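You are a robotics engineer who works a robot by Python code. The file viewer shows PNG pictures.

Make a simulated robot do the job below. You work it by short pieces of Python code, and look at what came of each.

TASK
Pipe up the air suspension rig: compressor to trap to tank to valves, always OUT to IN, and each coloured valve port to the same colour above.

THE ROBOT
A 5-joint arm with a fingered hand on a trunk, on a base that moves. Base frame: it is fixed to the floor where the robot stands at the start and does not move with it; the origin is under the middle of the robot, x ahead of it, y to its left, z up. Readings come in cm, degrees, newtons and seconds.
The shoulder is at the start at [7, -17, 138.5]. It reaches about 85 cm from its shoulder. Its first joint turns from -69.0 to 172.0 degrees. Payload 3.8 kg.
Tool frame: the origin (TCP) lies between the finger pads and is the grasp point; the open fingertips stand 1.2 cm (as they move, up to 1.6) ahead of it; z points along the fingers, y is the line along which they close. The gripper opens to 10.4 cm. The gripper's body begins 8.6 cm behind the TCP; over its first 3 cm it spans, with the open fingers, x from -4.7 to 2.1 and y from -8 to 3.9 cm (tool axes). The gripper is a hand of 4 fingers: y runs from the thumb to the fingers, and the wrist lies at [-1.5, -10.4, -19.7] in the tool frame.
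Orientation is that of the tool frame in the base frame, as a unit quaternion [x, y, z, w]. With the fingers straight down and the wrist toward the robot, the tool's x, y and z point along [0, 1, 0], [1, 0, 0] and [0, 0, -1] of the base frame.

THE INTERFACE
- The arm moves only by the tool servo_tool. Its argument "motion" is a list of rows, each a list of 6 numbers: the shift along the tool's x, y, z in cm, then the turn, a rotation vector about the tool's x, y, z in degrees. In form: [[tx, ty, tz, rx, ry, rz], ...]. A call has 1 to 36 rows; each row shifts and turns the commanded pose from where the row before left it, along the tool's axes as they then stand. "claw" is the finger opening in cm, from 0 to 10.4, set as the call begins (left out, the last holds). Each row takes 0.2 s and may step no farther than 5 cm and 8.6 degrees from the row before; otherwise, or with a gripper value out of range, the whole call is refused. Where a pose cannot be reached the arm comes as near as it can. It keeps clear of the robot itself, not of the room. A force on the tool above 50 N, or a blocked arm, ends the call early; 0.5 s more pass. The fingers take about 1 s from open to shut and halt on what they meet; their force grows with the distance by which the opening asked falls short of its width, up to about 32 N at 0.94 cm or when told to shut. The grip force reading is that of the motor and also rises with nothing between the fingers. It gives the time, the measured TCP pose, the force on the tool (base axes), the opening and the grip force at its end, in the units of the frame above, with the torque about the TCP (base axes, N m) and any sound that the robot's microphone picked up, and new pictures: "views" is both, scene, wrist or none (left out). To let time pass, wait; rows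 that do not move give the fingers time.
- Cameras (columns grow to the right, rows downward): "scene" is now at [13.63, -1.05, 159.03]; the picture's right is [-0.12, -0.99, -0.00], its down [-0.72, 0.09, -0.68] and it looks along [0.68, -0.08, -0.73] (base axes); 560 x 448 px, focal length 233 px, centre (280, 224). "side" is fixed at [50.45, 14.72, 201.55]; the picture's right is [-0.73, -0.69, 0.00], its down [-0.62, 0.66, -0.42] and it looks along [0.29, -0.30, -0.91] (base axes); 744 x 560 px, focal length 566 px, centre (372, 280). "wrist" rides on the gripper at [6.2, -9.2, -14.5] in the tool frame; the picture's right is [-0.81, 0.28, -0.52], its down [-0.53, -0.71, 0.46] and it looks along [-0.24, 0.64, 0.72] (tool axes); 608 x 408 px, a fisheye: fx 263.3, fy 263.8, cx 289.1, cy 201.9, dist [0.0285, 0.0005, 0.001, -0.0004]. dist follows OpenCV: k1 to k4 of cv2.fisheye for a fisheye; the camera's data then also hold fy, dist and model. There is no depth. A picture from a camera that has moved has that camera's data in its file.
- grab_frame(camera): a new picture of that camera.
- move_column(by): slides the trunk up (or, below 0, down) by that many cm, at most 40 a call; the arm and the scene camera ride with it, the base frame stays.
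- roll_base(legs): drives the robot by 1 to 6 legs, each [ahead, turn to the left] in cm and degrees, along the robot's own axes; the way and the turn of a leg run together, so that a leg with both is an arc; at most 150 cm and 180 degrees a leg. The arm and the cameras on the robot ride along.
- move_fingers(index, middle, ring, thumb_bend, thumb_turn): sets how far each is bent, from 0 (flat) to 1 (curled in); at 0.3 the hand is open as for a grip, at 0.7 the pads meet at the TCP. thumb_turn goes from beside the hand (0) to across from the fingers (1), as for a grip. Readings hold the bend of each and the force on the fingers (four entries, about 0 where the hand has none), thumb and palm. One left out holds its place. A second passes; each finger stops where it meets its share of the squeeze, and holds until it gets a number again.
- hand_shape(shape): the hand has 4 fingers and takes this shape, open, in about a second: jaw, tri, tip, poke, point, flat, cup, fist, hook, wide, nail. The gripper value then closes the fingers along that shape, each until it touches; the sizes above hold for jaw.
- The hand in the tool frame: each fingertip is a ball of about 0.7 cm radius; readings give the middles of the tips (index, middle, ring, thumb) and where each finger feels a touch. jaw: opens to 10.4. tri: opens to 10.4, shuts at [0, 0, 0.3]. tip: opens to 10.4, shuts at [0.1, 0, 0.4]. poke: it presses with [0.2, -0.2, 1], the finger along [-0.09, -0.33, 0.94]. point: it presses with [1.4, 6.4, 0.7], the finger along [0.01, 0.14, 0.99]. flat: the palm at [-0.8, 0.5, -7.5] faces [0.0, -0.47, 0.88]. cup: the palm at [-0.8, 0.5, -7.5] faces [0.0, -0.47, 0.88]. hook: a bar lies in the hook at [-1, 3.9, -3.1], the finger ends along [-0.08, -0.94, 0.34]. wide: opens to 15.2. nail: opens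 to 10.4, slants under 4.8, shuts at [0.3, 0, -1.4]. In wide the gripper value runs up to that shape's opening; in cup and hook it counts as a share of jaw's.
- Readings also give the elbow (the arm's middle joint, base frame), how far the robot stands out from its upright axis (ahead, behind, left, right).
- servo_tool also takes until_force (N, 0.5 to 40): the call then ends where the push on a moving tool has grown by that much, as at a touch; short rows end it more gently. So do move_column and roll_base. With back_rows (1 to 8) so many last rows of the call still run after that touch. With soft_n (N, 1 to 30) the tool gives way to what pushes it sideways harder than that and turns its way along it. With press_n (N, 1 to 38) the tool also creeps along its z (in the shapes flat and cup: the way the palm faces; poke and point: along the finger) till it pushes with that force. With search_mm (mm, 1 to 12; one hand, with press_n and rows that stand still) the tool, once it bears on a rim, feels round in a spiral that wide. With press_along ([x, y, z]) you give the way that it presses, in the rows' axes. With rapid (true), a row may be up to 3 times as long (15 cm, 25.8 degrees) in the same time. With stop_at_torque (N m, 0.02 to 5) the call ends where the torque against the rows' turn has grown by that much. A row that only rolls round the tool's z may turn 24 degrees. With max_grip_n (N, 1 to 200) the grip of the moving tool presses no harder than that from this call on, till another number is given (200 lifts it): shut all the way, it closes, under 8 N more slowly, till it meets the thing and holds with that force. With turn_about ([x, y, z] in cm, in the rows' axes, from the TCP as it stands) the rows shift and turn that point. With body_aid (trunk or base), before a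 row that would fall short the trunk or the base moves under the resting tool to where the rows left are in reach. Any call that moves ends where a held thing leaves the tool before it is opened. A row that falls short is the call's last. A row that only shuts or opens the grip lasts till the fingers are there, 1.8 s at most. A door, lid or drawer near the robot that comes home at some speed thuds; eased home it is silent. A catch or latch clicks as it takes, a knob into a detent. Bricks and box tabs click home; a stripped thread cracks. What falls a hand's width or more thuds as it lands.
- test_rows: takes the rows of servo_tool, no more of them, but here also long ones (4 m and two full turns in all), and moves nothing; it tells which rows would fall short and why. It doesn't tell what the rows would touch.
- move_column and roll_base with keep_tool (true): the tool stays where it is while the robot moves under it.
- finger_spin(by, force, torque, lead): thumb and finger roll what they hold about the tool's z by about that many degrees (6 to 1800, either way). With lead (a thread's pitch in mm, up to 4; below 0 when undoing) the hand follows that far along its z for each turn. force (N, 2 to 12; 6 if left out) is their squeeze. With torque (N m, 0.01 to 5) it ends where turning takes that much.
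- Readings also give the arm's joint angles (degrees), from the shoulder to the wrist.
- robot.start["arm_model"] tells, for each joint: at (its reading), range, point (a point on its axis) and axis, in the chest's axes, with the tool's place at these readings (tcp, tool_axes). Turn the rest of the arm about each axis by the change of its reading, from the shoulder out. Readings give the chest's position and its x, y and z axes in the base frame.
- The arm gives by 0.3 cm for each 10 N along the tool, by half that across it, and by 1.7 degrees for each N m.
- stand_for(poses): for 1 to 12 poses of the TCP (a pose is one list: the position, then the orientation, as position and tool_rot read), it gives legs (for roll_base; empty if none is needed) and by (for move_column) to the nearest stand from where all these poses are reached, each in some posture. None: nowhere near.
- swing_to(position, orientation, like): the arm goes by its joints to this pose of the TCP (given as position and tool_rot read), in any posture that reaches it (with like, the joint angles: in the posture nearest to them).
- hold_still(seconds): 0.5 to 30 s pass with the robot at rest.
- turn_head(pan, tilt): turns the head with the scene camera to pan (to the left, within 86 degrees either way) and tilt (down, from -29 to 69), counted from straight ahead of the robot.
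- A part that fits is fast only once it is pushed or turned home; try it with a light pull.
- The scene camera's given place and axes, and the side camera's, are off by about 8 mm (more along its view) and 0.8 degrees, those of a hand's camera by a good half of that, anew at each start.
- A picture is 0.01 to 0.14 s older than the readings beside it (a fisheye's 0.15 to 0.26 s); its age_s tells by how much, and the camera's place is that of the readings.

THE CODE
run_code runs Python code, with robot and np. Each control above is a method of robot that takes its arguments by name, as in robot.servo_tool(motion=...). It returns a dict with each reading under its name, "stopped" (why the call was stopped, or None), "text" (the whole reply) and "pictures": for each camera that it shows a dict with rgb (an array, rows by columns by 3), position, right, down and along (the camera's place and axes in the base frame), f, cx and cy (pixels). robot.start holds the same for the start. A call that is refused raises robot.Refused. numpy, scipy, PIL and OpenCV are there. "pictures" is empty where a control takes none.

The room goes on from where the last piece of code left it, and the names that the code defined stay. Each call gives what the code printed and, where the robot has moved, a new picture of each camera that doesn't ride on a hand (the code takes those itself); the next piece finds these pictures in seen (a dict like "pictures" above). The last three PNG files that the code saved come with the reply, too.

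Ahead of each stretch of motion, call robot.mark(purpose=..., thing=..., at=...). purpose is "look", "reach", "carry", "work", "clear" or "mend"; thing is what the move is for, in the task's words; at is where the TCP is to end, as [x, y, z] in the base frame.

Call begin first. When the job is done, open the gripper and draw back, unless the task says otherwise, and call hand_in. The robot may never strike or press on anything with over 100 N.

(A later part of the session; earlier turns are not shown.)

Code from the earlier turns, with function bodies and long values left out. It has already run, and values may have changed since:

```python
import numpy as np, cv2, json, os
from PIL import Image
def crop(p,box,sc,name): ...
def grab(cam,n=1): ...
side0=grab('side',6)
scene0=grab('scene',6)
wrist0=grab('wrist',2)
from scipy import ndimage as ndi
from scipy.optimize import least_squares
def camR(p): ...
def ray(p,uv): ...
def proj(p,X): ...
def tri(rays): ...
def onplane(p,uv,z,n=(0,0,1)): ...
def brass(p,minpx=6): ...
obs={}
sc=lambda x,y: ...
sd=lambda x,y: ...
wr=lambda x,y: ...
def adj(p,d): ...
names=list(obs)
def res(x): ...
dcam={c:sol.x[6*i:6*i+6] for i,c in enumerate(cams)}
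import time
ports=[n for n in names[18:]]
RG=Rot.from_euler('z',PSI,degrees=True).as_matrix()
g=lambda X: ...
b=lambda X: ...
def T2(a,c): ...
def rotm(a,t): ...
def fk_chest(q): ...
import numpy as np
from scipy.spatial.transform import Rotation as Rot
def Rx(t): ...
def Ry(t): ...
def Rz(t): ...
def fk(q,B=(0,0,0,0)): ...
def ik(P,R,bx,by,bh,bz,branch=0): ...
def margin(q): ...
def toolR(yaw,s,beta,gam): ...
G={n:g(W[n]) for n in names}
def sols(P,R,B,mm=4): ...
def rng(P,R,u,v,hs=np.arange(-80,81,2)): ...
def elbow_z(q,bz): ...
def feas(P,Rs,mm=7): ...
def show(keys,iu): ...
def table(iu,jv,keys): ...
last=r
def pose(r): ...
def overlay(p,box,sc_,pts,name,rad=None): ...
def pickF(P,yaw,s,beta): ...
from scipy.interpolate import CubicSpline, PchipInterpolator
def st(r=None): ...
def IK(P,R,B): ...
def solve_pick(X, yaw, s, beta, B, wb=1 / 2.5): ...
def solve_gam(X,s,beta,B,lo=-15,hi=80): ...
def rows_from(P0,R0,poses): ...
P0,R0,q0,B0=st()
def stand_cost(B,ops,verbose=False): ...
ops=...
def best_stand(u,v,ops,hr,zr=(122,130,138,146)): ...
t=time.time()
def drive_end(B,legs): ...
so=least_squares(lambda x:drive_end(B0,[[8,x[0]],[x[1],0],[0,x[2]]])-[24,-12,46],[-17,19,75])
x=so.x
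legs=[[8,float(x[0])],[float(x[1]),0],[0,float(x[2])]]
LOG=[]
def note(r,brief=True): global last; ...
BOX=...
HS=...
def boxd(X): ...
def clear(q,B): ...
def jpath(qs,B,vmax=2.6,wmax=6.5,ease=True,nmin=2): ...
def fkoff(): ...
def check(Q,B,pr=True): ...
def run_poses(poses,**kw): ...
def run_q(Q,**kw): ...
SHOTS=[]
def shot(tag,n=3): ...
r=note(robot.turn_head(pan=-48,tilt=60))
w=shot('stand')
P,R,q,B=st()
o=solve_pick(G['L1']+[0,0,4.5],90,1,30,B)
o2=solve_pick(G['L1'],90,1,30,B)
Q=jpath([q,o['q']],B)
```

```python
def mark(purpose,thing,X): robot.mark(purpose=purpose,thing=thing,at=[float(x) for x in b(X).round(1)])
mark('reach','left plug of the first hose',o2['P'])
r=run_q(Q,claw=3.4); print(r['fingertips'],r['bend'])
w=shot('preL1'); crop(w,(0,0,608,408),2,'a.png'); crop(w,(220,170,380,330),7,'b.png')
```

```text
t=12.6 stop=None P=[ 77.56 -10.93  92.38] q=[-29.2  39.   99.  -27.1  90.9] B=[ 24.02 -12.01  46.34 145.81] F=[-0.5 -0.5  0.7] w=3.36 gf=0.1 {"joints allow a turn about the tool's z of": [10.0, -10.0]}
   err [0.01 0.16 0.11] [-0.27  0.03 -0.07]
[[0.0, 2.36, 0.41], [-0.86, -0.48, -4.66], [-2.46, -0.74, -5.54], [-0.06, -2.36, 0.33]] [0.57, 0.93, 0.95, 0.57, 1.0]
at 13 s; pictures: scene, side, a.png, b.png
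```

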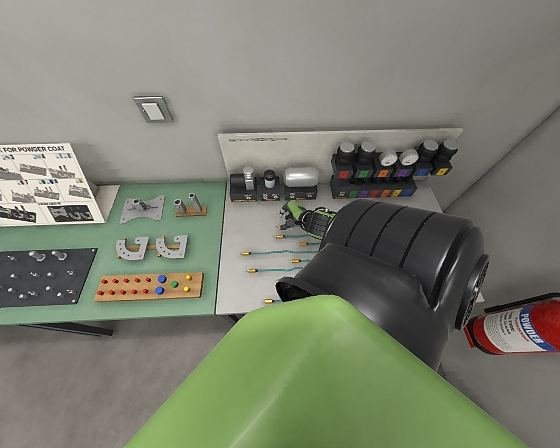

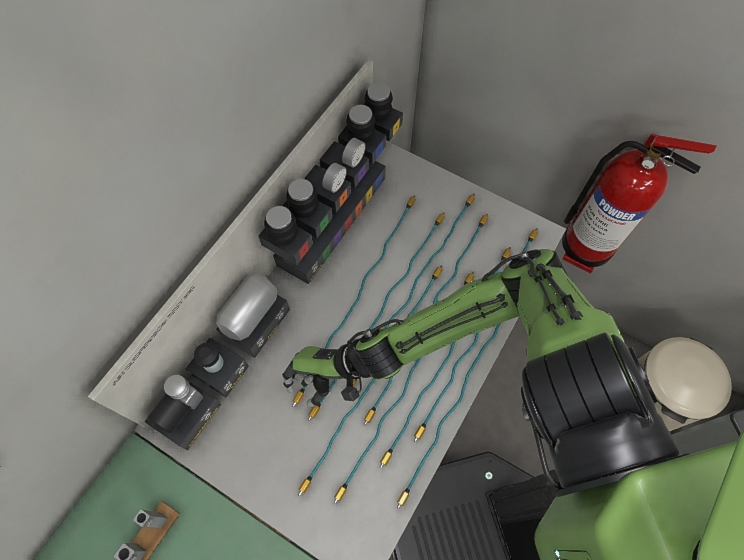

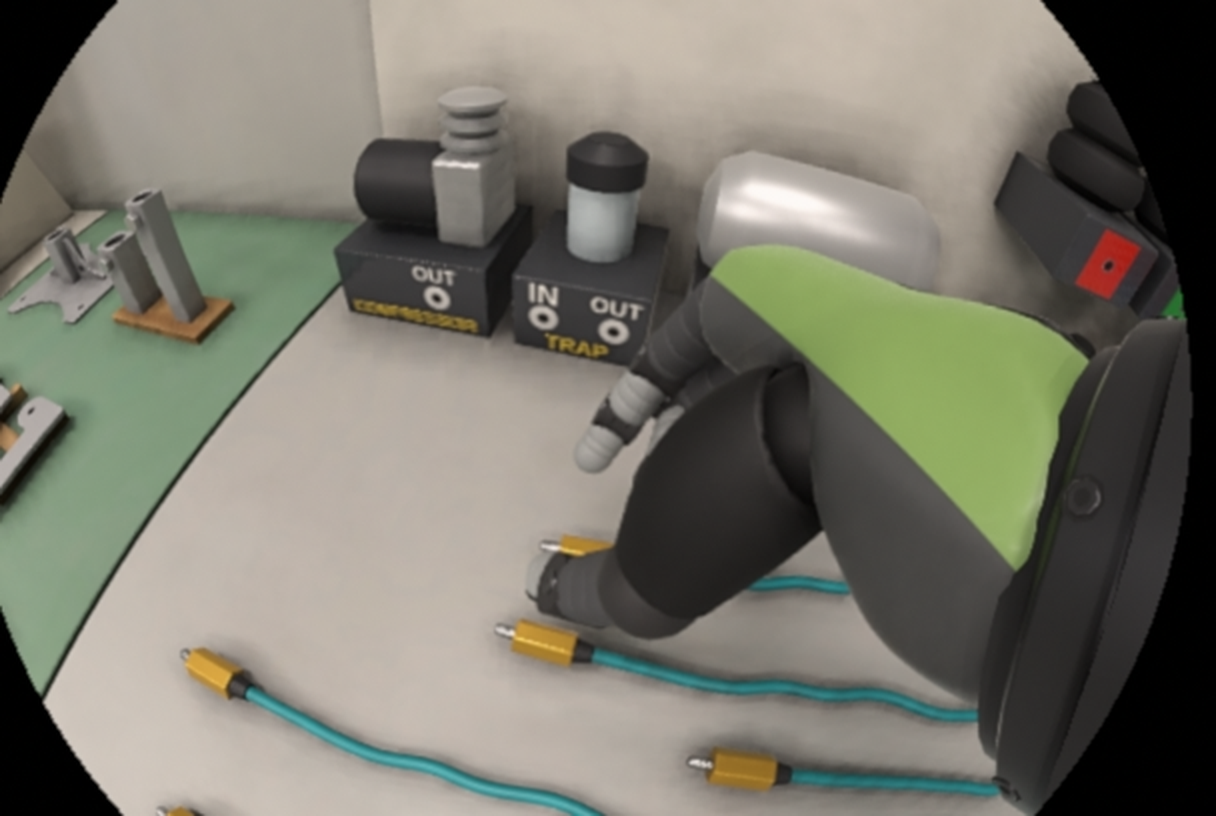

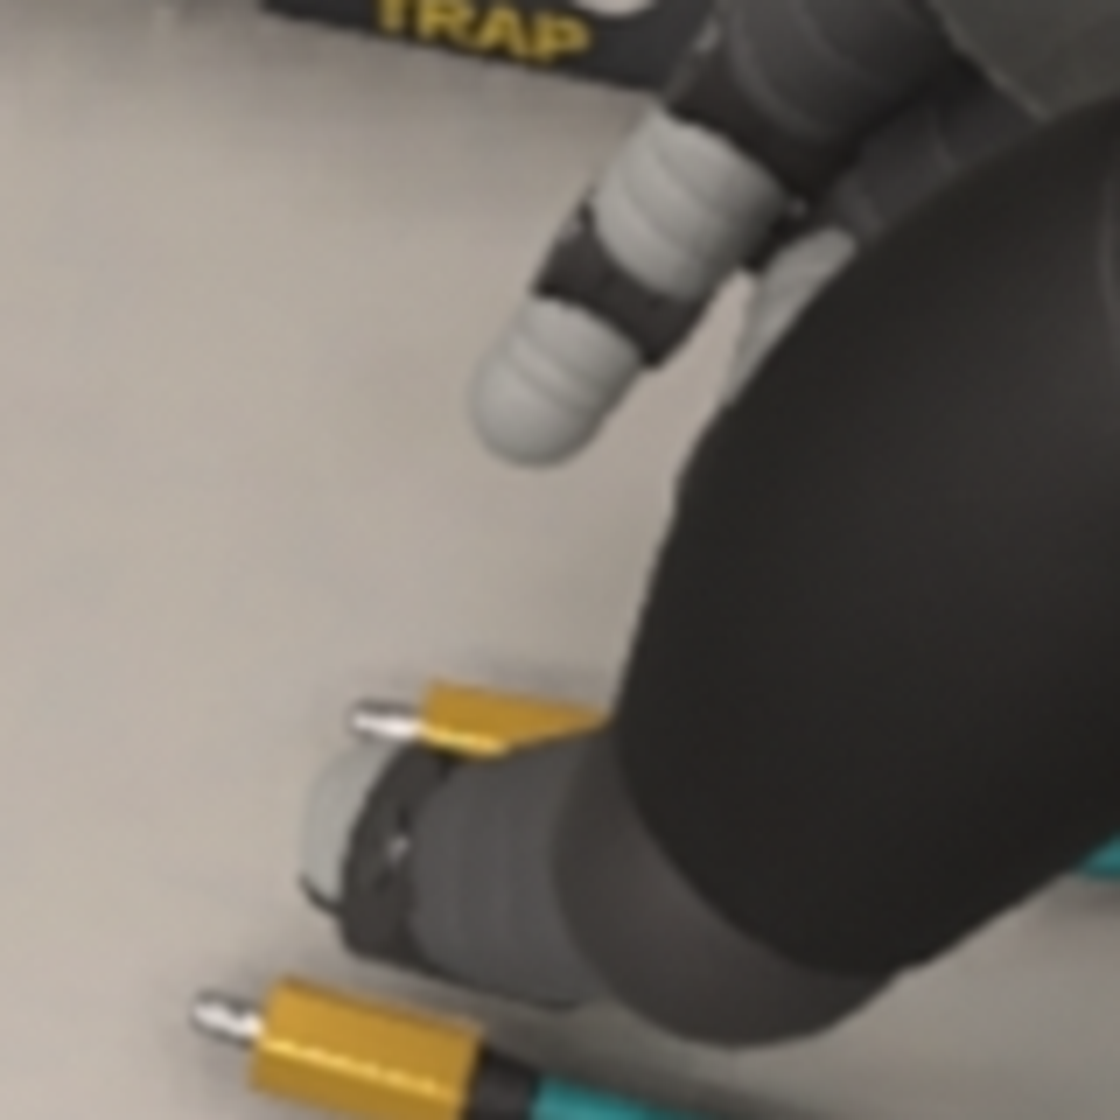

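```python
def montage(items,name,cols=2):
    ims=[]
    for p,box,s_ in items:
        im=Image.fromarray(p['rgb'] if isinstance(p,dict) else p).crop(box); ims.append(im.resize((im.width*s_,im.height*s_),Image.BICUBIC))
    w_=max(i.width for i in ims); h_=max(i.height for i in ims); rows=(len(ims)+cols-1)//cols
    M=Image.new('RGB',(w_*cols,h_*rows))
    for k,i in enumerate(ims): M.paste(i,((k%cols)*w_,(k//cols)*h_))
    M.save(name)
montage([(w,(240,300,310,345),10),(w,(335,362,405,407),10),(w,(80,315,150,360),10),(SHOTS[1],(135,345,205,390),10),(w,(200,125,270,170),10),(w,(260,135,330,180),10)],'a.png')
```

```text
at 13 s; pictures: a.png
```

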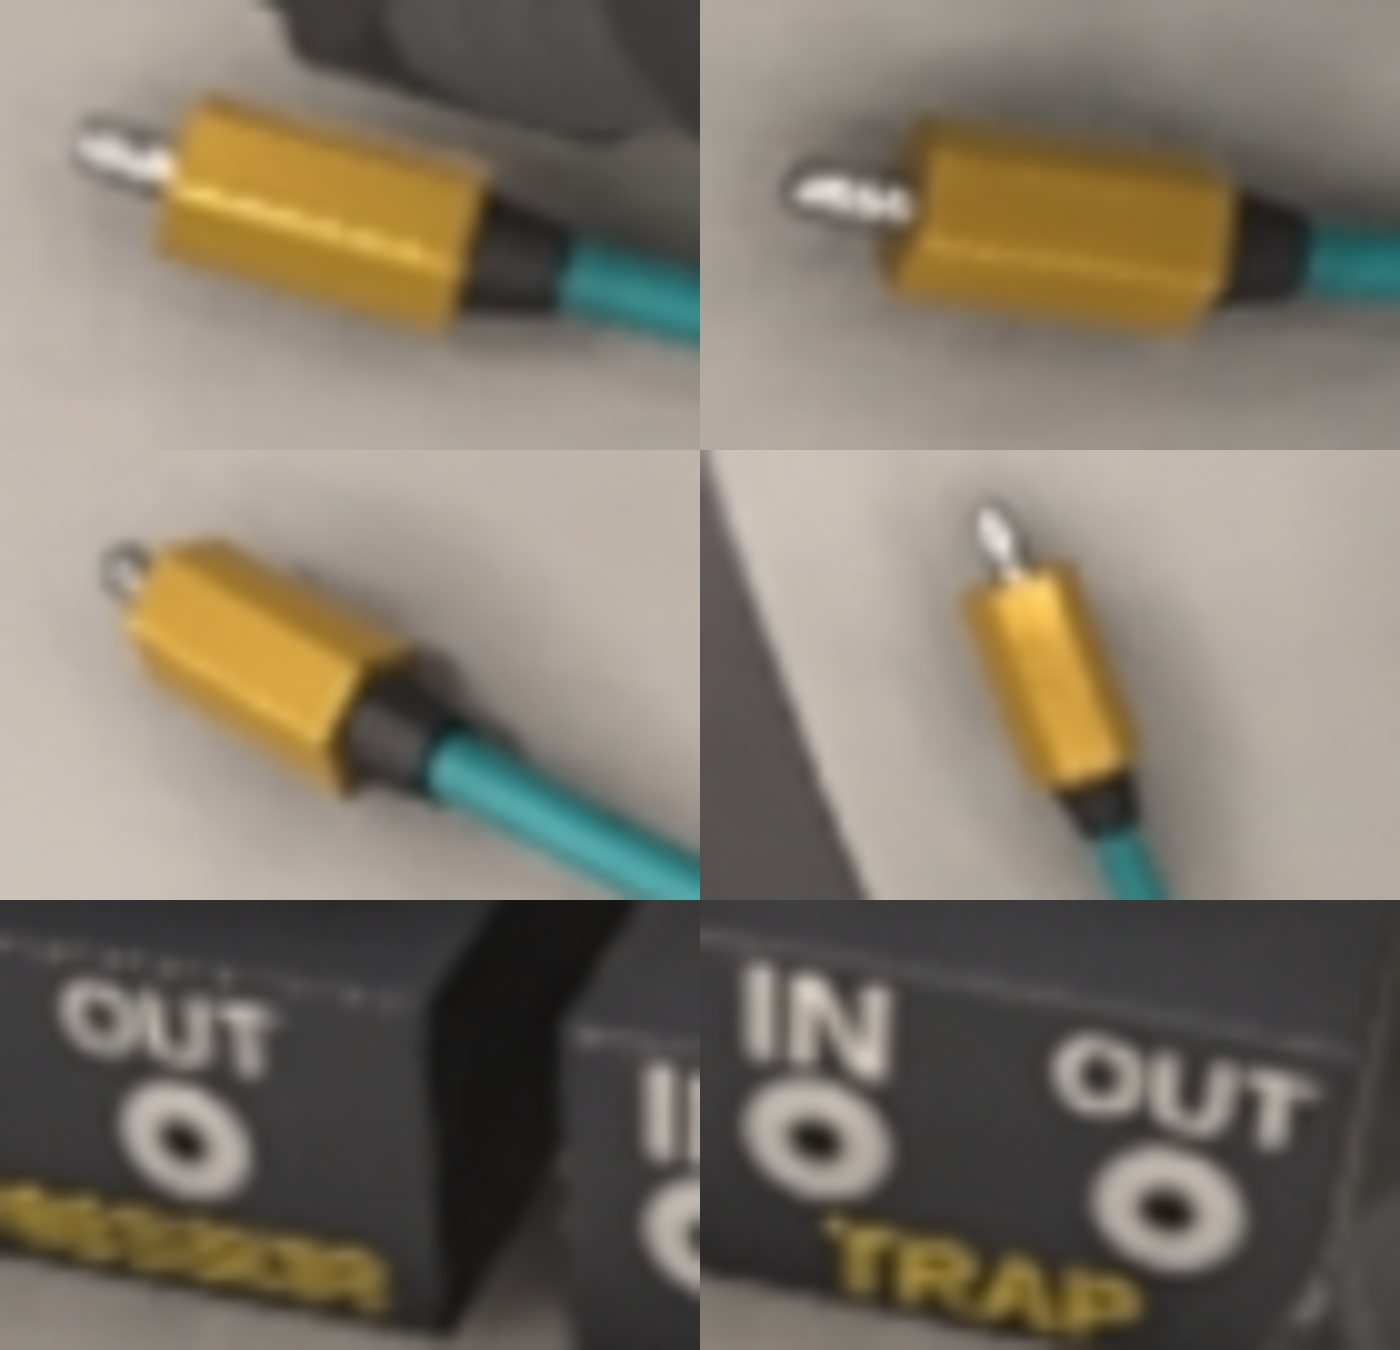

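```python
def torig(p):
    q={k:v for k,v in p.items() if k!='raw'}
    for k in ('position','right','down','along'): q[k]=g(p[k])
    return q
def cam(p,which='wrist'): return adj(torig(p),dcam[which])
def sample(img,uv):
    return np.stack([ndi.map_coordinates(img[...,c].astype(float),[uv[...,1]-.5,uv[...,0]-.5],order=1,mode='nearest') for c in range(3)],-1)
def rectify(c,X,half=2.2,res=.05):
    a=np.arange(-half,half+1e-6,res); dv,dz=np.meshgrid(-a,-a)
    pts=X+np.stack([0*dv,dv,dz],-1).reshape(-1,3)
    return sample(c['rgb'],proj(c,pts).reshape(*dv.shape,2)),dv,dz
def find_port(c,X,ring,search=1.2):
    """returns pixel of the hole, quality"""
    I,dv,dz=rectify(c,X); L=I.mean(-1) if ring else I.max(-1)
    rr=np.hypot(*np.meshgrid(np.arange(-22,23)*.05,np.arange(-22,23)*.05))
    if ring: T=((rr>.3)&(rr<.8))*1.; M=(rr<.95)
    else: T=(rr>.3)*1.; M=(rr<.85)
    T=ndi.gaussian_filter(T,2)
    S=cv2.matchTemplate(L.astype(np.float32),T.astype(np.float32),cv2.TM_CCOEFF_NORMED,mask=M.astype(np.float32)); S=np.nan_to_num(S,nan=-1,posinf=-1,neginf=-1)
    n=S.shape[0]//2; yy,xx=np.mgrid[:S.shape[0],:S.shape[1]]; S2=np.where(np.hypot(yy-n,xx-n)*.05<=search,S,-1); S2[[0,-1]]=-1; S2[:,[0,-1]]=-1
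    i,j=np.unravel_index(S2.argmax(),S.shape)
    di=.5*(S[i-1,j]-S[i+1,j])/(S[i-1,j]-2*S[i,j]+S[i+1,j]+1e-9); dj=.5*(S[i,j-1]-S[i,j+1])/(S[i,j-1]-2*S[i,j]+S[i,j+1]+1e-9)
    Xn=X+[0,-(j+np.clip(dj,-1,1)-n)*.05,-(i+np.clip(di,-1,1)-n)*.05]
    return proj(c,Xn),float(S[i,j]),Xn-X
def brassmap(rgb):
    f=rgb.astype(float); R_,G_,B_=f[...,0],f[...,1],f[...,2]
    s=((R_+G_)/2-B_)/((R_+G_)/2+8)
    ok=(G_>0.55*R_)&(G_<0.97*R_)
    return np.clip((s-.2)/.42,0,1)*ok
def brass_c(c,X,rad=2.2):
    uv=proj(c,X); rp=rad*c['f']/np.linalg.norm(X-c['position'])*1.2
    m=brassmap(c['rgb']); l,n=ndi.label(m>.3,np.ones((3,3))); best=None
    yy,xx=np.mgrid[:m.shape[0],:m.shape[1]]
    near=np.hypot(xx+.5-uv[0],yy+.5-uv[1])<rp*.6
    ids=[i for i in np.unique(l[near]) if i]
    if not ids: return None,0
    i=max(ids,key=lambda i:((l==i)&near).sum())
    k=ndi.binary_fill_holes(ndi.binary_closing(l==i,np.ones((3,3)))); core=ndi.binary_erosion(k); k=ndi.binary_dilation(k)
    wt=np.where(core,1,m)*k
    return np.array([(wt*(xx+.5)).sum(),(wt*(yy+.5)).sum()])/wt.sum(),wt.sum()
OBS=[]  # (view, name, uv, sigma)
VIEWS={'side':(torig(side0),'side'),'scene':(torig(scene0),'scene')}
for i,p in enumerate(SHOTS): VIEWS[i]=(torig(p),'wrist')
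for n in names:
    for c in ('side','scene'): OBS.append((c,n,obs[n][c],.4))
def add_ports(i,ns,minq=.7):
    c=cam(SHOTS[i]); VIEWS[i]=(torig(SHOTS[i]),'wrist')
    for n in ns:
        uv,ql,d=find_port(c,G[n],n[0] not in 'lu'); print(i,n,uv.round(1),round(ql,2),d)
        if ql>minq:
            OBS[:]=[o for o in OBS if (o[0],o[1])!=(i,n)]; OBS.append((i,n,uv,.3))
def add_plugs(i,ns):
    c=cam(SHOTS[i]); VIEWS[i]=(torig(SHOTS[i]),'wrist')
    for n in ns:
        uv,a=brass_c(c,G[n]); print(i,n,uv.round(1),round(a),(uv-proj(c,G[n])).round(1))
        OBS[:]=[o for o in OBS if (o[0],o[1])!=(i,n)]; OBS.append((i,n,uv,.4))
add_ports(0,ports[1:]); add_plugs(0,['L3','L4','L5','L6','L7','L8','L9'])
add_ports(1,['tOUT','kIN','kOUT','uR']); add_plugs(1,['L1','L2','L3','L4','L5','L6','L7','L9'])
add_ports(2,['cOUT','tIN','tOUT','uR']); add_plugs(2,['L2','L3','L4'])
```

```text
0 tIN [237.8   5.6] 0.93 [ 0.   -0.09 -0.03]
0 tOUT [252.1  13. ] 0.95 [ 0.   -0.   -0.01]
0 kIN [275.1  25.8] 0.95 [ 0.   -0.07 -0.01]
0 kOUT [298.4  39.7] 0.89 [ 0.   -0.11  0.01]
0 vIN [338.4  66. ] 0.83 [ 0.    0.03 -0.01]
0 lG [350.9  75.2] 0.88 [ 0.   -0.07 -0.07]
0 lP [362.8  84.1] 0.87 [ 0.    0.01 -0.1 ]
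0 lR [374.1  92.9] 0.78 [ 0.   -0.01 -0.12]
0 lO [384.7 101.3] 0.82 [ 0.   -0.03 -0.12]
0 lY [394.7 109.5] 0.83 [ 0.   -0.   -0.12]
0 lB [404.  117.3] 0.58 [ 0.   -0.03 -0.15]
0 uR [361.3  28.9] 0.92 [ 0.   -0.01  0.  ]
0 uG [382.1  45.8] 0.92 [0.   0.02 0.  ]
0 uO [401.1  62.3] 0.9 [ 0.   -0.05  0.01]
0 uP [418.   78.1] 0.86 [ 0.   -0.03 -0.01]
0 uB [432.8  93. ] 0.83 [ 0.   -0.06 -0.03]
0 uY [446.1 106.7] 0.85 [ 0.   -0.02 -0.  ]
0 L3 [267.4  69.5] 75 [0.2 0. ]
0 L4 [166.7  28.1] 79 [0.1 0.2]
0 L5 [244.8  76.5] 94 [0.2 0. ]
0 L6 [161.1  46.3] 102 [-0.2  0.1]
0 L7 [204.9  82.2] 120 [-0.1  0. ]
0 L8 [243.8 115.2] 132 [ 0.1 -0. ]
0 L9 [160.7  92. ] 154 [-0.1  0.1]
1 tOUT [392.8 288.5] 0.93 [ 0.   -0.56  0.27]
1 kIN [405.2 319.5] 0.92 [ 0.   -0.62  0.3 ]
1 kOUT [416.7 350.2] 0.93 [ 0.   -0.63  0.3 ]
1 uR [487.6 389.3] 0.94 [ 0.   -0.57  0.22]
1 L1 [349.6 326.4] 108 [2.8 2.9]
1 L2 [330.6 333.9] 123 [3.1 3.3]
1 L3 [335.  391.2] 122 [3.1 3. ]
1 L4 [268.1 270.4] 137 [3.2 3.4]
1 L5 [293.3 395. ] 154 [3.6 3.3]
1 L6 [233.6 299.5] 181 [3.5 3.6]
1 L7 [233.7 384. ] 208 [4.1 3.8]
1 L9 [170.4 368.2] 244 [4.5 4.3]
2 cOUT [215.5 148.7] 0.21 [ 0.   -1.    0.59]
2 tIN [271.6 158.9] 0.93 [ 0.   -1.04  0.59]
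2 tOUT [306.8 166. ] 0.95 [ 0.   -0.8   0.58]
2 uR [554.4 133. ] 0.98 [ 0.   -0.08  0.09]
2 L2 [272.5 321.5] 506 [11.1 -6.8]
2 L3 [371.6 385. ] 567 [ 9.9 -9. ]
2 L4 [106.1 335.4] 371 [ 8.8 -5.9]
at 13 s; pictures: none, as the robot has not moved
```

```python
OBS.append((2,'cOUT',np.array([218.4,149.1]),.4))
TIPOBS=[(2,np.array([0.0,2.36,0.41]),np.array([296.4,226.9]))]
PV={}   # per-view small pose noise
def bundle(pr=True):
    global dcam,G,PV
    ns=[n for n in names if any(o[1]==n for o in OBS)]; idx={n:i for i,n in enumerate(ns)}
    vs_=[v for v in VIEWS if VIEWS[v][1]=='wrist' and any(o[0]==v for o in OBS)]
    cn=['side','scene','wrist']
    byv={}
    for v,n,uv,sg in OBS: byv.setdefault(v,[]).append((idx[n],uv,sg))
    byv={v:(np.array([a[0] for a in l]),np.array([a[1] for a in l]),np.array([a[2] for a in l])) for v,l in byv.items()}
    Lp=[idx[n] for n in ns if n[0] in 'LR']; lo=[idx[n] for n in ports[:12]]; up=[idx[n] for n in ports[12:]]
    def res(x,split=False):
        d={c:x[6*i:6*i+6] for i,c in enumerate(cn)}; X=x[18:18+3*len(ns)].reshape(-1,3); pv=x[18+3*len(ns):].reshape(-1,3); r=[]; rv={}
        for v,(ii,uv,sg) in byv.items():
            p,c=VIEWS[v]; cc=adj(p,d[c])
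            if v in vs_: cc['position']=cc['position']+pv[vs_.index(v)]
            e=np.atleast_2d(proj(cc,X[ii]))-uv; rv[v]=e; r.append((e/sg[:,None]).ravel())
        for v,t,uv in TIPOBS:
            P,R=SHOTS[v]['tool']; e=proj(adj(VIEWS[v][0],d['wrist']),P+R@t)-uv; rv['tip',v]=e; r.append(e/1.0)
        for c in cn:
            k=.6 if c=='wrist' else 1
            r+=[d[c][:3]/(np.array([.5,.5,.9])*k),d[c][3:]/(.5*k)]
        r.append(pv.ravel()/.05)
        for I in (Lp,lo,up): r.append((X[I,2]-X[I,2].mean())/.02)
        I=lo+up; A=np.c_[np.ones(len(I)),X[I,1]]; r.append((X[I,0]-A@np.linalg.lstsq(A,X[I,0],rcond=None)[0])/.03)
        return rv if split else np.concatenate(r)
    x0=np.r_[np.concatenate([dcam[c] for c in cn]),np.concatenate([G[n] for n in ns]),np.concatenate([PV.get(v,np.zeros(3)) for v in vs_])]
    so=least_squares(res,x0,loss='soft_l1',f_scale=2)
    dcam={c:so.x[6*i:6*i+6] for i,c in enumerate(cn)}
    for n,X in zip(ns,so.x[18:18+3*len(ns)].reshape(-1,3)): G[n]=X
    PV=dict(zip(vs_,so.x[18+3*len(ns):].reshape(-1,3)))
    C=np.linalg.inv(so.jac.T@so.jac); sdv=np.sqrt(np.diag(C))
    if pr:
        print('cost',round(so.cost,1),{k:v.round(2) for k,v in dcam.items()},'sd wrist',sdv[12:18],'sd cOUT',sdv[18+3*idx['cOUT']:][:3])
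        print({v:round(float(np.sqrt((e**2).mean())),2) for v,e in res(so.x,True).items()}); print(PV)
bundle()
for n in names: print(n,G[n],end='; ')
```

```text
cost 29.4 {'side': array([-0.22, -0.72,  0.41,  0.02,  0.08, -0.15]), 'scene': array([-0.05,  0.13, -0.09,  0.23,  0.49,  0.47]), 'wrist': array([ 0.06,  0.19,  1.91,  0.16, -0.03, -0.45])} sd wrist [0.06 0.07 0.2  0.08 0.08 0.1 ] sd cOUT [0.18 0.12 0.21]
{'side': 0.18, 'scene': 0.14, 0: 0.14, 1: 0.17, 2: 0.28, ('tip', 2): 0.57}
{0: array([-0.  , -0.01,  0.03]), 1: array([ 0.02,  0.04, -0.02]), 2: array([-0.02, -0.02, -0.01])}
L1 [ 79.51 -11.31  85.51]; R1 [ 83.34 -64.58  85.51]; L2 [ 75.12 -10.59  85.51]; R2 [ 75.15 -64.07  85.51]; L3 [ 71.73 -19.23  85.51]; R3 [ 71.42 -72.55  85.51]; L4 [68.67  2.24 85.51]; R4 [ 68.88 -51.36  85.51]; L5 [ 65.03 -15.84  85.51]; R5 [ 66.2  -69.16  85.51]; L6 [62.03 -0.26 85.51]; R6 [ 61.99 -53.79  85.51]; L7 [ 57.92 -10.5   85.51]; R7 [ 57.63 -63.9   85.51]; L8 [ 54.74 -18.37  85.51]; R8 [ 54.45 -71.71  85.51]; L9 [51.34 -5.87 85.51]; R9 [ 51.78 -59.27  85.51]; cOUT [92.32  1.61 87.47]; tIN [92.32 -5.31 87.47]; tOUT [92.33 -9.51 87.47]; kIN [ 92.32 -16.34  87.47]; kOUT [ 92.32 -23.51  87.47]; vIN [ 92.33 -36.84  87.48]; lG [ 92.32 -41.33  87.47]; lP [ 92.32 -45.92  87.47]; lR [ 92.32 -50.51  87.47]; lO [ 92.32 -55.04  87.47]; lY [ 92.32 -59.65  87.47]; lB [ 92.32 -64.2   87.47]; uR [ 92.32 -34.7   99.83]; uG [ 92.32 -42.04  99.83]; uO [ 92.32 -49.35  99.83]; uP [ 92.32 -56.73  99.83]; uB [ 92.32 -64.02  99.83]; uY [ 92.32 -71.37  99.83];
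at 13 s; pictures: none, as the robot has not moved
```

```python
import inspect
WPRI=np.array([.35,.35,3.0])
ZOBS=[]; UOBS=[]
def bundle(pr=True):
    global dcam,G,PV
    ns=[n for n in names if any(o[1]==n for o in OBS)]; idx={n:i for i,n in enumerate(ns)}
    vs_=[v for v in VIEWS if VIEWS[v][1]=='wrist' and any(o[0]==v for o in OBS)]
    cn=['side','scene','wrist']
    byv={}
    for v,n,uv,sg in OBS: byv.setdefault(v,[]).append((idx[n],uv,sg))
    byv={v:(np.array([a[0] for a in l]),np.array([a[1] for a in l]),np.array([a[2] for a in l])) for v,l in byv.items()}
    Lp=[idx[n] for n in ns if n[0] in 'LR']; lo=[idx[n] for n in ports[:12]]; up=[idx[n] for n in ports[12:]]
    def res(x,split=False):
        d={c:x[6*i:6*i+6] for i,c in enumerate(cn)}; X=x[18:18+3*len(ns)].reshape(-1,3); pv=x[18+3*len(ns):].reshape(-1,3); r=[]; rv={}
        for v,(ii,uv,sg) in byv.items():
            p,c=VIEWS[v]; cc=adj(p,d[c])
            if v in vs_: cc['position']=cc['position']+pv[vs_.index(v)]
            e=np.atleast_2d(proj(cc,X[ii]))-uv; rv[v]=e; r.append((e/sg[:,None]).ravel())
        for v,t,uv in TIPOBS:
            P,R=SHOTS[v]['tool']; e=proj(adj(VIEWS[v][0],d['wrist']),P+R@t)-uv; rv['tip',v]=e; r.append(e/1.0)
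        for c in cn:
            r+=[d[c][:3]/(WPRI if c=='wrist' else np.array([.5,.5,2.5])),d[c][3:]/(.35 if c=='wrist' else .5)]
        r.append(pv.ravel()/.04)
        for I in (Lp,lo,up): r.append((X[I,2]-X[I,2].mean())/.02)
        I=lo+up; A=np.c_[np.ones(len(I)),X[I,1]]; r.append((X[I,0]-A@np.linalg.lstsq(A,X[I,0],rcond=None)[0])/.03)
        for z,sg in ZOBS: r.append([(X[Lp,2].mean()-z)/sg])
        for n,u,sg in UOBS: r.append([(X[idx[n],0]-u)/sg])
        return rv if split else np.concatenate(r)
    x0=np.r_[np.concatenate([dcam[c] for c in cn]),np.concatenate([G[n] for n in ns]),np.concatenate([PV.get(v,np.zeros(3)) for v in vs_])]
    so=least_squares(res,x0,loss='soft_l1',f_scale=2,max_nfev=25)
    dcam={c:so.x[6*i:6*i+6] for i,c in enumerate(cn)}
    for n,X in zip(ns,so.x[18:18+3*len(ns)].reshape(-1,3)): G[n]=X
    PV=dict(zip(vs_,so.x[18+3*len(ns):].reshape(-1,3)))
    C=np.linalg.inv(so.jac.T@so.jac); sdv=np.sqrt(np.diag(C))
    if pr:
        print('cost',round(so.cost,1),{k:v.round(2) for k,v in dcam.items()},'sd wrist',sdv[12:18],'sd cOUT',sdv[18+3*idx['cOUT']:][:3])
        print({v:round(float(np.sqrt((e**2).mean())),2) for v,e in res(so.x,True).items()})
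bundle()
add_ports(2,['cOUT','tIN','tOUT','uR']); add_ports(1,['tOUT','kIN','kOUT','uR']); bundle()
for n in names: print(n,G[n],end='; ')
sideC=adj(torig(side0),dcam['side']); sceneC=adj(torig(scene0),dcam['scene'])
def T2(a,c): 
    X,e=tri([ray(sceneC,a),ray(sideC,c)]); return X.round(1)
print('\nboard',T2((170.5,158),(88.5,397)),T2((362.5,128),(373,61)),'bellow',T2(sc(828,175),sd(595,590)),T2(sc(1423,75),sd(995,88)),'gauge',T2(sc(1103,210),sd(835,438)),'comp top',T2(sc(190,462),sd(180,1260)))
print('valve FL',T2(sc(835,568),sd(716,855)),'tank FL',T2(sc(503,645),sd(500,1150)),'comp FL',T2(sc(105,740),sd(230,1520)),'uR',T2(sc(808,400),sd(668,778)),T2(sc(755,256),sd(516,662)))
zt=G['L1'][2]-.6
print('table',onplane(sideC,(565,227),zt),onplane(sceneC,(198,320),zt),onplane(sideC,(405,530),zt))
```

```text
cost 25.0 {'side': array([-0.25, -0.74,  0.48,  0.01,  0.04, -0.21]), 'scene': array([-0.02,  0.15,  0.02,  0.23,  0.43,  0.43]), 'wrist': array([ 0.06,  0.23,  2.07,  0.21, -0.07, -0.51])} sd wrist [0.06 0.07 0.18 0.07 0.08 0.09] sd cOUT [0.16 0.12 0.2 ]
{'side': 0.17, 'scene': 0.14, 0: 0.14, 1: 0.17, 2: 0.28, ('tip', 2): 0.41}
2 cOUT [218.4 149. ] 0.85 [ 0.   -0.04  0.03]
2 tIN [271.6 158.9] 0.85 [ 0.   -0.01  0.03]
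2 tOUT [306.8 165.9] 0.86 [ 0.   -0.    0.03]
2 uR [554.4 133. ] 0.98 [ 0.   -0.02 -0.02]
1 tOUT [392.8 288.5] 0.9 [ 0.    0.05 -0.01]
1 kIN [405.1 319.5] 0.88 [ 0.   -0.03  0.01]
1 kOUT [416.7 350.2] 0.89 [ 0.   -0.05  0.03]
1 uR [487.6 389.3] 0.94 [0.   0.04 0.06]
cost 25.2 {'side': array([-0.25, -0.76,  0.48,  0.  ,  0.04, -0.2 ]), 'scene': array([-0.02,  0.15,  0.03,  0.24,  0.43,  0.43]), 'wrist': array([ 0.06,  0.23,  2.07,  0.21, -0.07, -0.51])} sd wrist [0.06 0.07 0.18 0.07 0.08 0.09] sd cOUT [0.16 0.11 0.2 ]
{'side': 0.18, 'scene': 0.14, 0: 0.14, 1: 0.17, 2: 0.27, ('tip', 2): 0.42}
L1 [ 79.64 -11.27  85.36]; R1 [ 83.53 -64.58  85.36]; L2 [ 75.23 -10.56  85.36]; R2 [ 75.33 -64.07  85.36]; L3 [ 71.85 -19.22  85.36]; R3 [ 71.61 -72.57  85.36]; L4 [68.76  2.27 85.36]; R4 [ 69.04 -51.37  85.36]; L5 [ 65.14 -15.83  85.36]; R5 [ 66.37 -69.18  85.36]; L6 [62.12 -0.25 85.35]; R6 [ 62.15 -53.81  85.36]; L7 [ 58.02 -10.49  85.35]; R7 [ 57.79 -63.93  85.36]; L8 [ 54.85 -18.38  85.36]; R8 [ 54.62 -71.74  85.36]; L9 [51.43 -5.87 85.35]; R9 [ 51.94 -59.31  85.36]; cOUT [92.45  1.66 87.32]; tIN [92.45 -5.25 87.32]; tOUT [92.46 -9.46 87.33]; kIN [ 92.46 -16.29  87.33]; kOUT [ 92.47 -23.46  87.33]; vIN [ 92.49 -36.82  87.33]; lG [ 92.48 -41.3   87.32]; lP [ 92.49 -45.9   87.32]; lR [ 92.49 -50.49  87.32]; lO [ 92.49 -55.02  87.32]; lY [ 92.5  -59.64  87.32]; lB [ 92.51 -64.19  87.32]; uR [ 92.48 -34.68  99.69]; uG [ 92.49 -42.02  99.7 ]; uO [ 92.49 -49.33  99.69]; uP [ 92.5  -56.71  99.69]; uB [ 92.5  -64.01  99.69]; uY [ 92.51 -71.36  99.69]; 
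board [102.4   9.6 111.1] [101.7 -75.8 110.6] bellow [ 97.3 -34.8 108.2] [ 97.5 -71.5 107.7] gauge [ 93.5 -49.4 105.5] comp top [97.4  0.6 98.2]
valve FL [ 92.4 -33.7  85.2] tank FL [ 92.5 -13.4  85.1] comp FL [92.6  9.  84.7] uR [ 92.7 -32.   97.6] [101.4 -31.9 101.5]
table [ 49.19 -77.91  84.76] [48.37 11.23 84.76] [48.34 -1.19 84.76]
at 13 s; pictures: none, as the robot has not moved
```

```python
ZT=84.76; UF=92.48
def setbox():
    global BOX
    z=ZT;u=UF
    BOX=np.array([[48.3,105,-78,120,z-5,z],[u+8.9,u+11,-76.3,10,z,z+26.5],[u+12.5,u+20,-200,200,0,250],[u,u+9,-2.2,9.2,z,z+5.6],[u+1.5,u+8,-2,9,z+5,z+13.7],[u,u+9,-11.6,-3.1,z,z+5.6],[u+3,u+8,-9.8,-4.8,z+5,z+11.5],
     [u,u+9,-26.4,-13.3,z,z+5.6],[u+.5,u+8.5,-26.4,-13.3,z+5,z+14],[u,u+9,-67.6,-33.6,z,z+5.6],[u+2,u+8,-66,-39,z+5,z+10],[u,u+9,-74.3,-31.9,z+12.6,z+17.2],[u+1.8,u+8.2,-74.7,-31.4,z+17,z+23.7],[u+.3,u+3.5,-60,-46,z+17,z+24],[30,50,-106,-85,50,108]],float)
setbox()
from scipy.spatial import ConvexHull
def hexpts(C,d,L,r,roll=0,up=(0,0,1)):
    d=np.array(d,float); d/=np.linalg.norm(d); e1=np.cross(up,d); e1/=np.linalg.norm(e1); e2=np.cross(d,e1)
    a=np.radians(np.arange(6)*60+roll); ring=r*(np.outer(np.cos(a),e1)+np.outer(np.sin(a),e2))
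    return np.vstack([C+ring+d*L/2,C+ring-d*L/2])
def cylpts(A,Bp,r0,r1,n=16):
    d=(Bp-A)/np.linalg.norm(Bp-A); e1=np.cross(d,[.3,.2,1]); e1/=np.linalg.norm(e1); e2=np.cross(d,e1); a=np.arange(n)*2*np.pi/n
    ring=np.outer(np.cos(a),e1)+np.outer(np.sin(a),e2); return np.vstack([A+r0*ring,Bp+r1*ring])
def sdist(uv,px):
    h=ConvexHull(uv); return (px@h.equations[:,:2].T+h.equations[:,2]).max(-1)
def dirv(yaw,pitch=0):
    y,p=np.radians([yaw,pitch]); return np.array([np.cos(y)*np.cos(p),np.sin(y)*np.cos(p),np.sin(p)])
from scipy.special import erf
def patch(c,X,rad=2.4):
    uv=proj(c,X); rp=int(rad*c['f']/np.linalg.norm(X-c['position'])*1.1)+2
    x0,y0=max(0,int(uv[0])-rp),max(0,int(uv[1])-rp); x1,y1=min(c['rgb'].shape[1],int(uv[0])+rp),min(c['rgb'].shape[0],int(uv[1])+rp)
    yy,xx=np.mgrid[y0:y1,x0:x1]; return c['rgb'][y0:y1,x0:x1].astype(float),np.stack([xx+.5,yy+.5],-1),(x0,y0,x1,y1)
def yellowness(I):
    y=(I[...,0]+I[...,1])/2-I[...,2]-0.085*(I[...,0]+I[...,1])/2
    y=y*((I[...,1]>.55*I[...,0])&(I[...,1]<1.0*I[...,0]))
    loc=np.maximum(ndi.maximum_filter(ndi.median_filter(y,3),5),55)
    return np.clip(y/loc,0,1)
data=[(cam(SHOTS[i]),n) for i,n in ((2,'L2'),(2,'L3'),(2,'L4'),(1,'L9'),(1,'L7'),(1,'L6'))]
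pt=[patch(c,G[n],2.0) for c,n in data]; ym=[yellowness(p[0]) for p in pt]
def res(x):
    r=[]
    for k,((c,n),p,y) in enumerate(zip(data,pt,ym)):
        C=G[n]+[x[3+3*k],x[4+3*k],0]
        s=sdist(proj(c,hexpts(C,dirv(90+x[5+3*k]),x[0],x[1])),p[1]); r.append((.5-.5*erf(s/(x[2]*1.414))-y).ravel())
    return np.concatenate(r)
so=least_squares(res,np.r_[2.3,.7,1,np.zeros(18)],diff_step=None,loss='soft_l1',f_scale=.2,x_scale=np.r_[.1,.1,.1,np.tile([.1,.1,3],6)]); print(so.x[:3],so.x[3:].reshape(-1,3))
c=cam(SHOTS[2]); zc=G['L2'][2]
print('L2 tip,body front,rear,boot end',[onplane(c,(240+x/10,300+y/10),zc) for x,y in ((72,140),(178,170),(468,255),(562,278))])
print('L3',[onplane(c,(335+(x-700)/10,362+y/10),zc) for x,y in ((780,190),(905,203),(1210,240),(1308,258))])
print('L1 tip',onplane(c,(220+348/7,170+715/7),zc),onplane(c,(220+420/7,170+724/7),zc),G['L1'])
```

```text
[2.26 0.67 1.78] [[ 0.    0.05 -0.48]
 [-0.01  0.04 -0.49]
 [-0.    0.1   0.43]
 [-0.    0.04  1.11]
 [-0.01  0.03  0.79]
 [-0.    0.06  0.9 ]]
L2 tip,body front,rear,boot end [array([75.26, -8.4 , 85.36]), array([75.27, -9.29, 85.36]), array([ 75.23, -11.72,  85.36]), array([ 75.23, -12.49,  85.36])]
L3 [array([ 71.83, -16.93,  85.36]), array([ 71.89, -17.9 ,  85.36]), array([ 71.92, -20.38,  85.36]), array([ 71.86, -21.22,  85.36])]
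L1 tip [79.53 -9.03 85.36] [79.67 -9.93 85.36] [ 79.64 -11.27  85.36]
at 13 s; pictures: none, as the robot has not moved
```

```python
PC=np.array([0.0,0,0.38]); HB=1.2; TIP=2.22; RB=0.69
def pick_path(C,yaw,s,beta,hs,B,back=0.15):
    d=dirv(yaw); out=[]
    for h in hs:
        X=np.array([C[0],C[1],ZT+RB+h])-back*d
        out.append(solve_pick(X,yaw,s,beta,B))
    return out
P,R,q,B=st()
C=np.array([79.62,-11.23,85.36])
os_=pick_path(C,90,1,30,[2.6,1.3,0.7,0.5,0.35,0.2,0.08,-0.04,-0.16,-0.28,-0.4],B)
print([o['x'] for o in os_[::4]])
Q=jpath([q,os_[0]['q'],os_[1]['q'],os_[2]['q']],B,vmax=1.0,ease=False)+[o['q'] for o in os_[3:]]
check(Q,B)
mark('reach','left plug of the first hose',os_[6]['P'])
r=run_q(Q,claw=2.8,until_force=2.0); print(r['text'])
P,R,q,B=st(); print('tips z',[(P+R@np.array(t))[2].round(2) for t in (r['fingertips'][0],r['fingertips'][3])])
w=shot('atL1'); crop(w,(220,170,380,330),7,'b.png')
```

```text
[array([-3.44, -2.45, -0.07]), array([-3.64, -2.4 , -0.32]), array([-3.68, -2.39, -0.38])]
rows 15 minclear (1.21, 2, 0) at 14 margin 38.0
 tcp [[78.2, -11.2, 91.7], [79.1, -11.4, 90.1], [79.6, -11.6, 88.3], [79.6, -11.6, 86.5], [79.6, -11.6, 86.1], [79.6, -11.6, 85.9], [79.6, -11.6, 85.6], [79.6, -11.6, 85.4]] [ 79.59 -11.57  85.38]
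t=16.1 stop=stopped in row 9: the force on the tool changed by as much as was asked; the commanded pose now lies on the row's line, as far along as the tool got P=[ 79.55 -11.69  86.5 ] q=[-21.4  32.1  81.8 -16.8  83.6] B=[ 24.02 -12.    46.34 145.81] F=[-0.5  0.2  0.4] w=2.53 gf=0.1 {'touch': [None, None, None, [-0.62, -2.36, 1.18]], "joints allow a turn about the tool's z of": [20.0, 0.0], 'stopped in row 9': "the force on the tool changed by as much as was asked; the commanded pose now lies on the row's line, as far along as the tool got"}
   err [-0.04 -0.12  1.12] [ 0.53 -0.12  0.15]
time_s: 16.1
position: [80.26, 4.83, 86.5]
tool_rot: [0.628, 0.734, 0.186, -0.183]
force: [-0.5, 0.1, 0.4]
wrist_torque: [0.02, 0.02, 0.02]
grip_width: 2.53
grasp_force: 0.1
shape: tip
bend: [0.59, 0.93, 0.95, 0.6, 1.0]
finger forces: [0.0, 0.0, 0.0, 0.0, 0.3, 0.0]
fingertips: [[-0.04, 2.16, 0.37], [-0.86, -0.48, -4.66], [-2.46, -0.74, -5.54], [0.01, -2.27, 0.25]]
touch: [-, -, -, [-0.62, -2.36, 1.18]]
joint angles: [-21.4, 32.1, 0.0, 81.8, 0.0, -16.8, 83.6]
elbow: [55.27, -26.2, 117.68]
joints allow a turn about the tool's z of: [20.0, 0.0]
trunk travel left (down, up): [-91.0, 3.0]
robot x, y, heading: [25.79, -6.63, 58.0]
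stands out: [41.3, 27.2, 30.9, 47.8]
chest position: [25.97, -6.83, 145.81]
chest axes: [[0.5277, 0.8494, 0.0], [-0.8494, 0.5277, 0.0002], [0.0002, -0.0001, 1.0]]
head pan, tilt: [-48.1, 59.9]
stopped in row 9: the force on the tool changed by as much as was asked; the commanded pose now lies on the row's line, as far along as the tool got
tips z [np.float64(86.25), np.float64(86.19)]
at 16 s; pictures: scene, side, b.png
```

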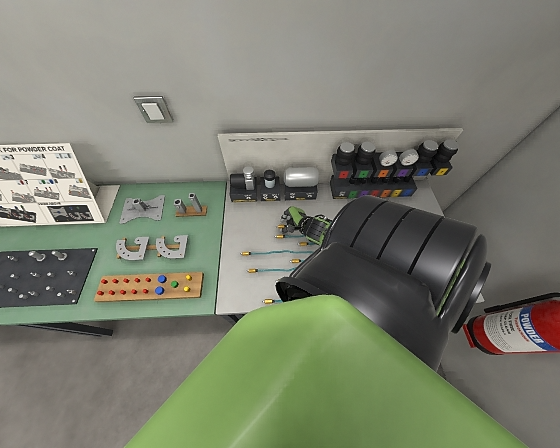

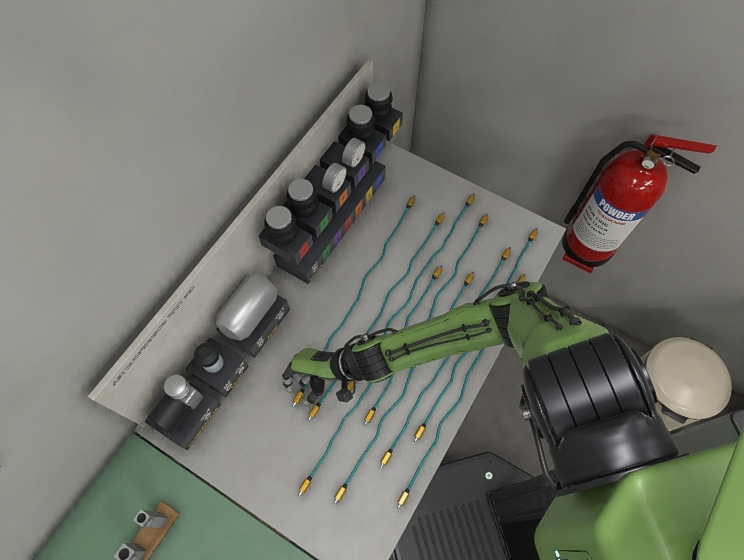

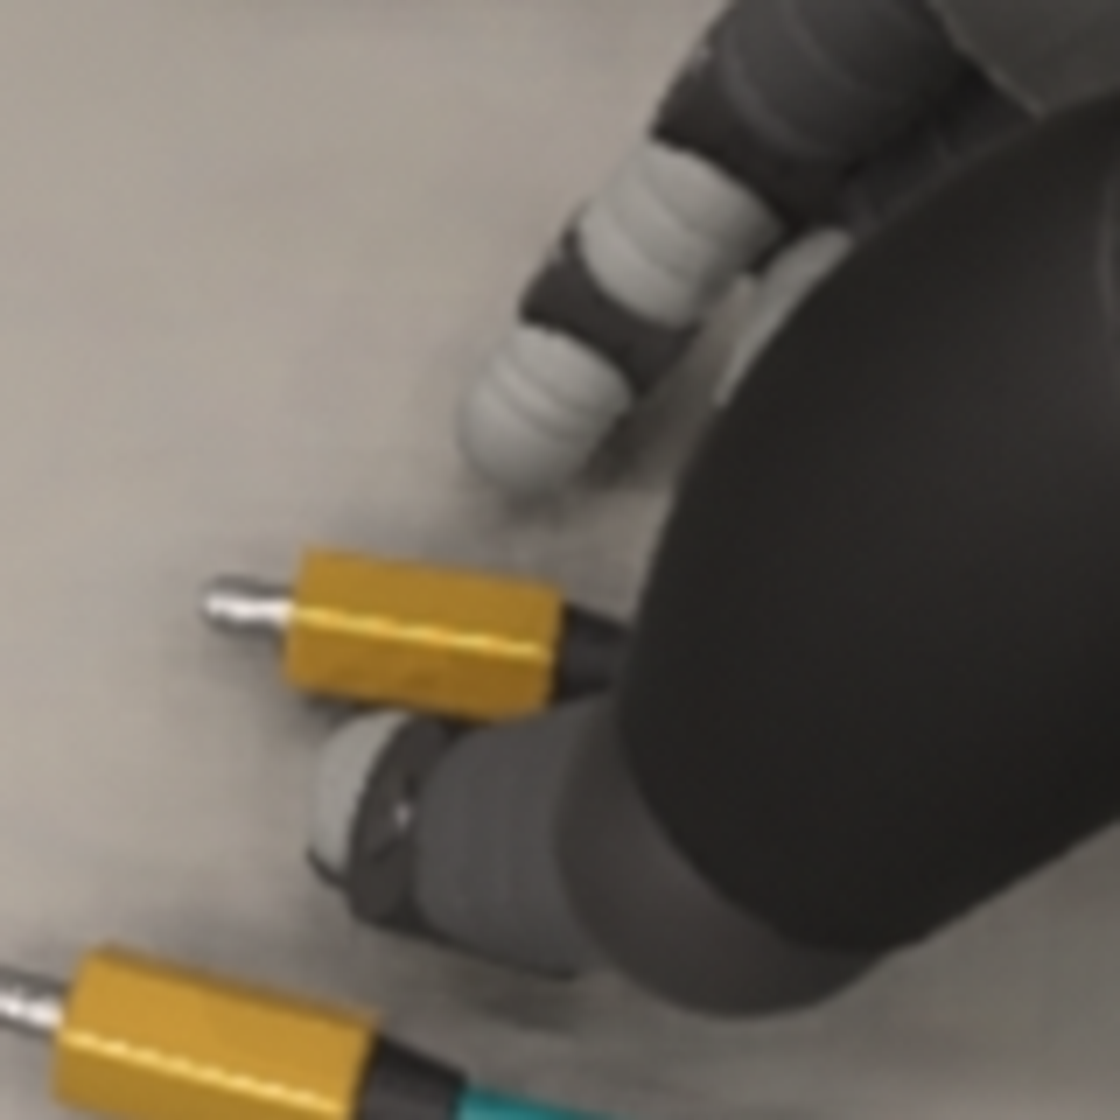

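```python
i=len(SHOTS)-1
add_ports(i,['cOUT','tIN','tOUT']); add_plugs(i,['L1','L2','L4']); bundle()
print(G['L1'],G['cOUT'])
c=cam(SHOTS[i]); P,R=SHOTS[i]['tool']
tp=P+R@np.array([-0.62,-2.36,1.18]); print('touch',tp)
T=np.array([r['fingertips'][0],r['fingertips'][3],[-0.62,-2.36,1.18],[0,0,.38]])
overlay(c,(220,170,380,330),7,P+T@R.T,'a.png',[.69,.69,.05,.05])
crop(SHOTS[i],(0,0,608,408),2,'b.png')
rr=[robot.hold_still(seconds=0.5) for _ in range(1)]
print(rr[0]['text'])
```

```text
3 cOUT [192.5 116.9] 0.82 [ 0.    0.1  -0.17]
3 tIN [253.9 124.2] 0.81 [ 0.    0.1  -0.15]
3 tOUT [296.1 130.5] 0.82 [ 0.    0.09 -0.14]
3 L1 [280.6 261.2] 776 [-2.5  0.4]
3 L2 [250.6 321.6] 1016 [-2.2  0.3]
3 L4 [ 41.4 335.3] 530 [-0.7 -1.1]
cost 31.6 {'side': array([-0.28, -0.84,  0.51, -0.05, -0.04, -0.32]), 'scene': array([-0.  ,  0.11,  0.16,  0.19,  0.36,  0.33]), 'wrist': array([ 0.09,  0.23,  2.22,  0.24, -0.21, -0.59])} sd wrist [0.06 0.07 0.17 0.07 0.07 0.09] sd cOUT [0.14 0.1  0.18]
{'side': 0.19, 'scene': 0.14, 0: 0.16, 1: 0.2, 2: 0.17, 3: 0.18, ('tip', 2): 0.46}
[ 79.73 -11.15  85.21] [92.59  1.8  87.1 ]
touch [ 77.26 -11.49  85.07]
time_s: 16.6
position: [80.27, 4.83, 86.5]
tool_rot: [0.628, 0.734, 0.186, -0.183]
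force: [0.3, 0.7, 0.6]
mean force: [-0.22, 0.04, 0.6]
wrist_torque: [-0.02, 0.0, 0.01]
grip_width: 2.53
grasp_force: 0.0
shape: tip
bend: [0.59, 0.93, 0.95, 0.6, 1.0]
finger forces: [0.1, 0.1, 0.0, 0.1, 0.4, 0.0]
fingertips: [[-0.04, 2.16, 0.37], [-0.86, -0.48, -4.66], [-2.46, -0.74, -5.54], [0.01, -2.27, 0.25]]
touch: [-, -, -, [-0.57, -2.42, 1.23]]
joint angles: [-21.4, 32.1, 0.0, 81.7, 0.0, -16.8, 83.5]
elbow: [55.27, -26.2, 117.68]
trunk travel left (down, up): [-91.0, 3.0]
robot x, y, heading: [25.79, -6.63, 58.0]
stands out: [41.3, 27.2, 30.9, 47.8]
chest position: [25.96, -6.84, 145.81]
chest axes: [[0.5277, 0.8494, 0.0001], [-0.8494, 0.5277, 0.0002], [0.0001, -0.0002, 1.0]]
head pan, tilt: [-48.1, 59.9]
at 17 s; pictures: scene, side, a.png, b.png
```

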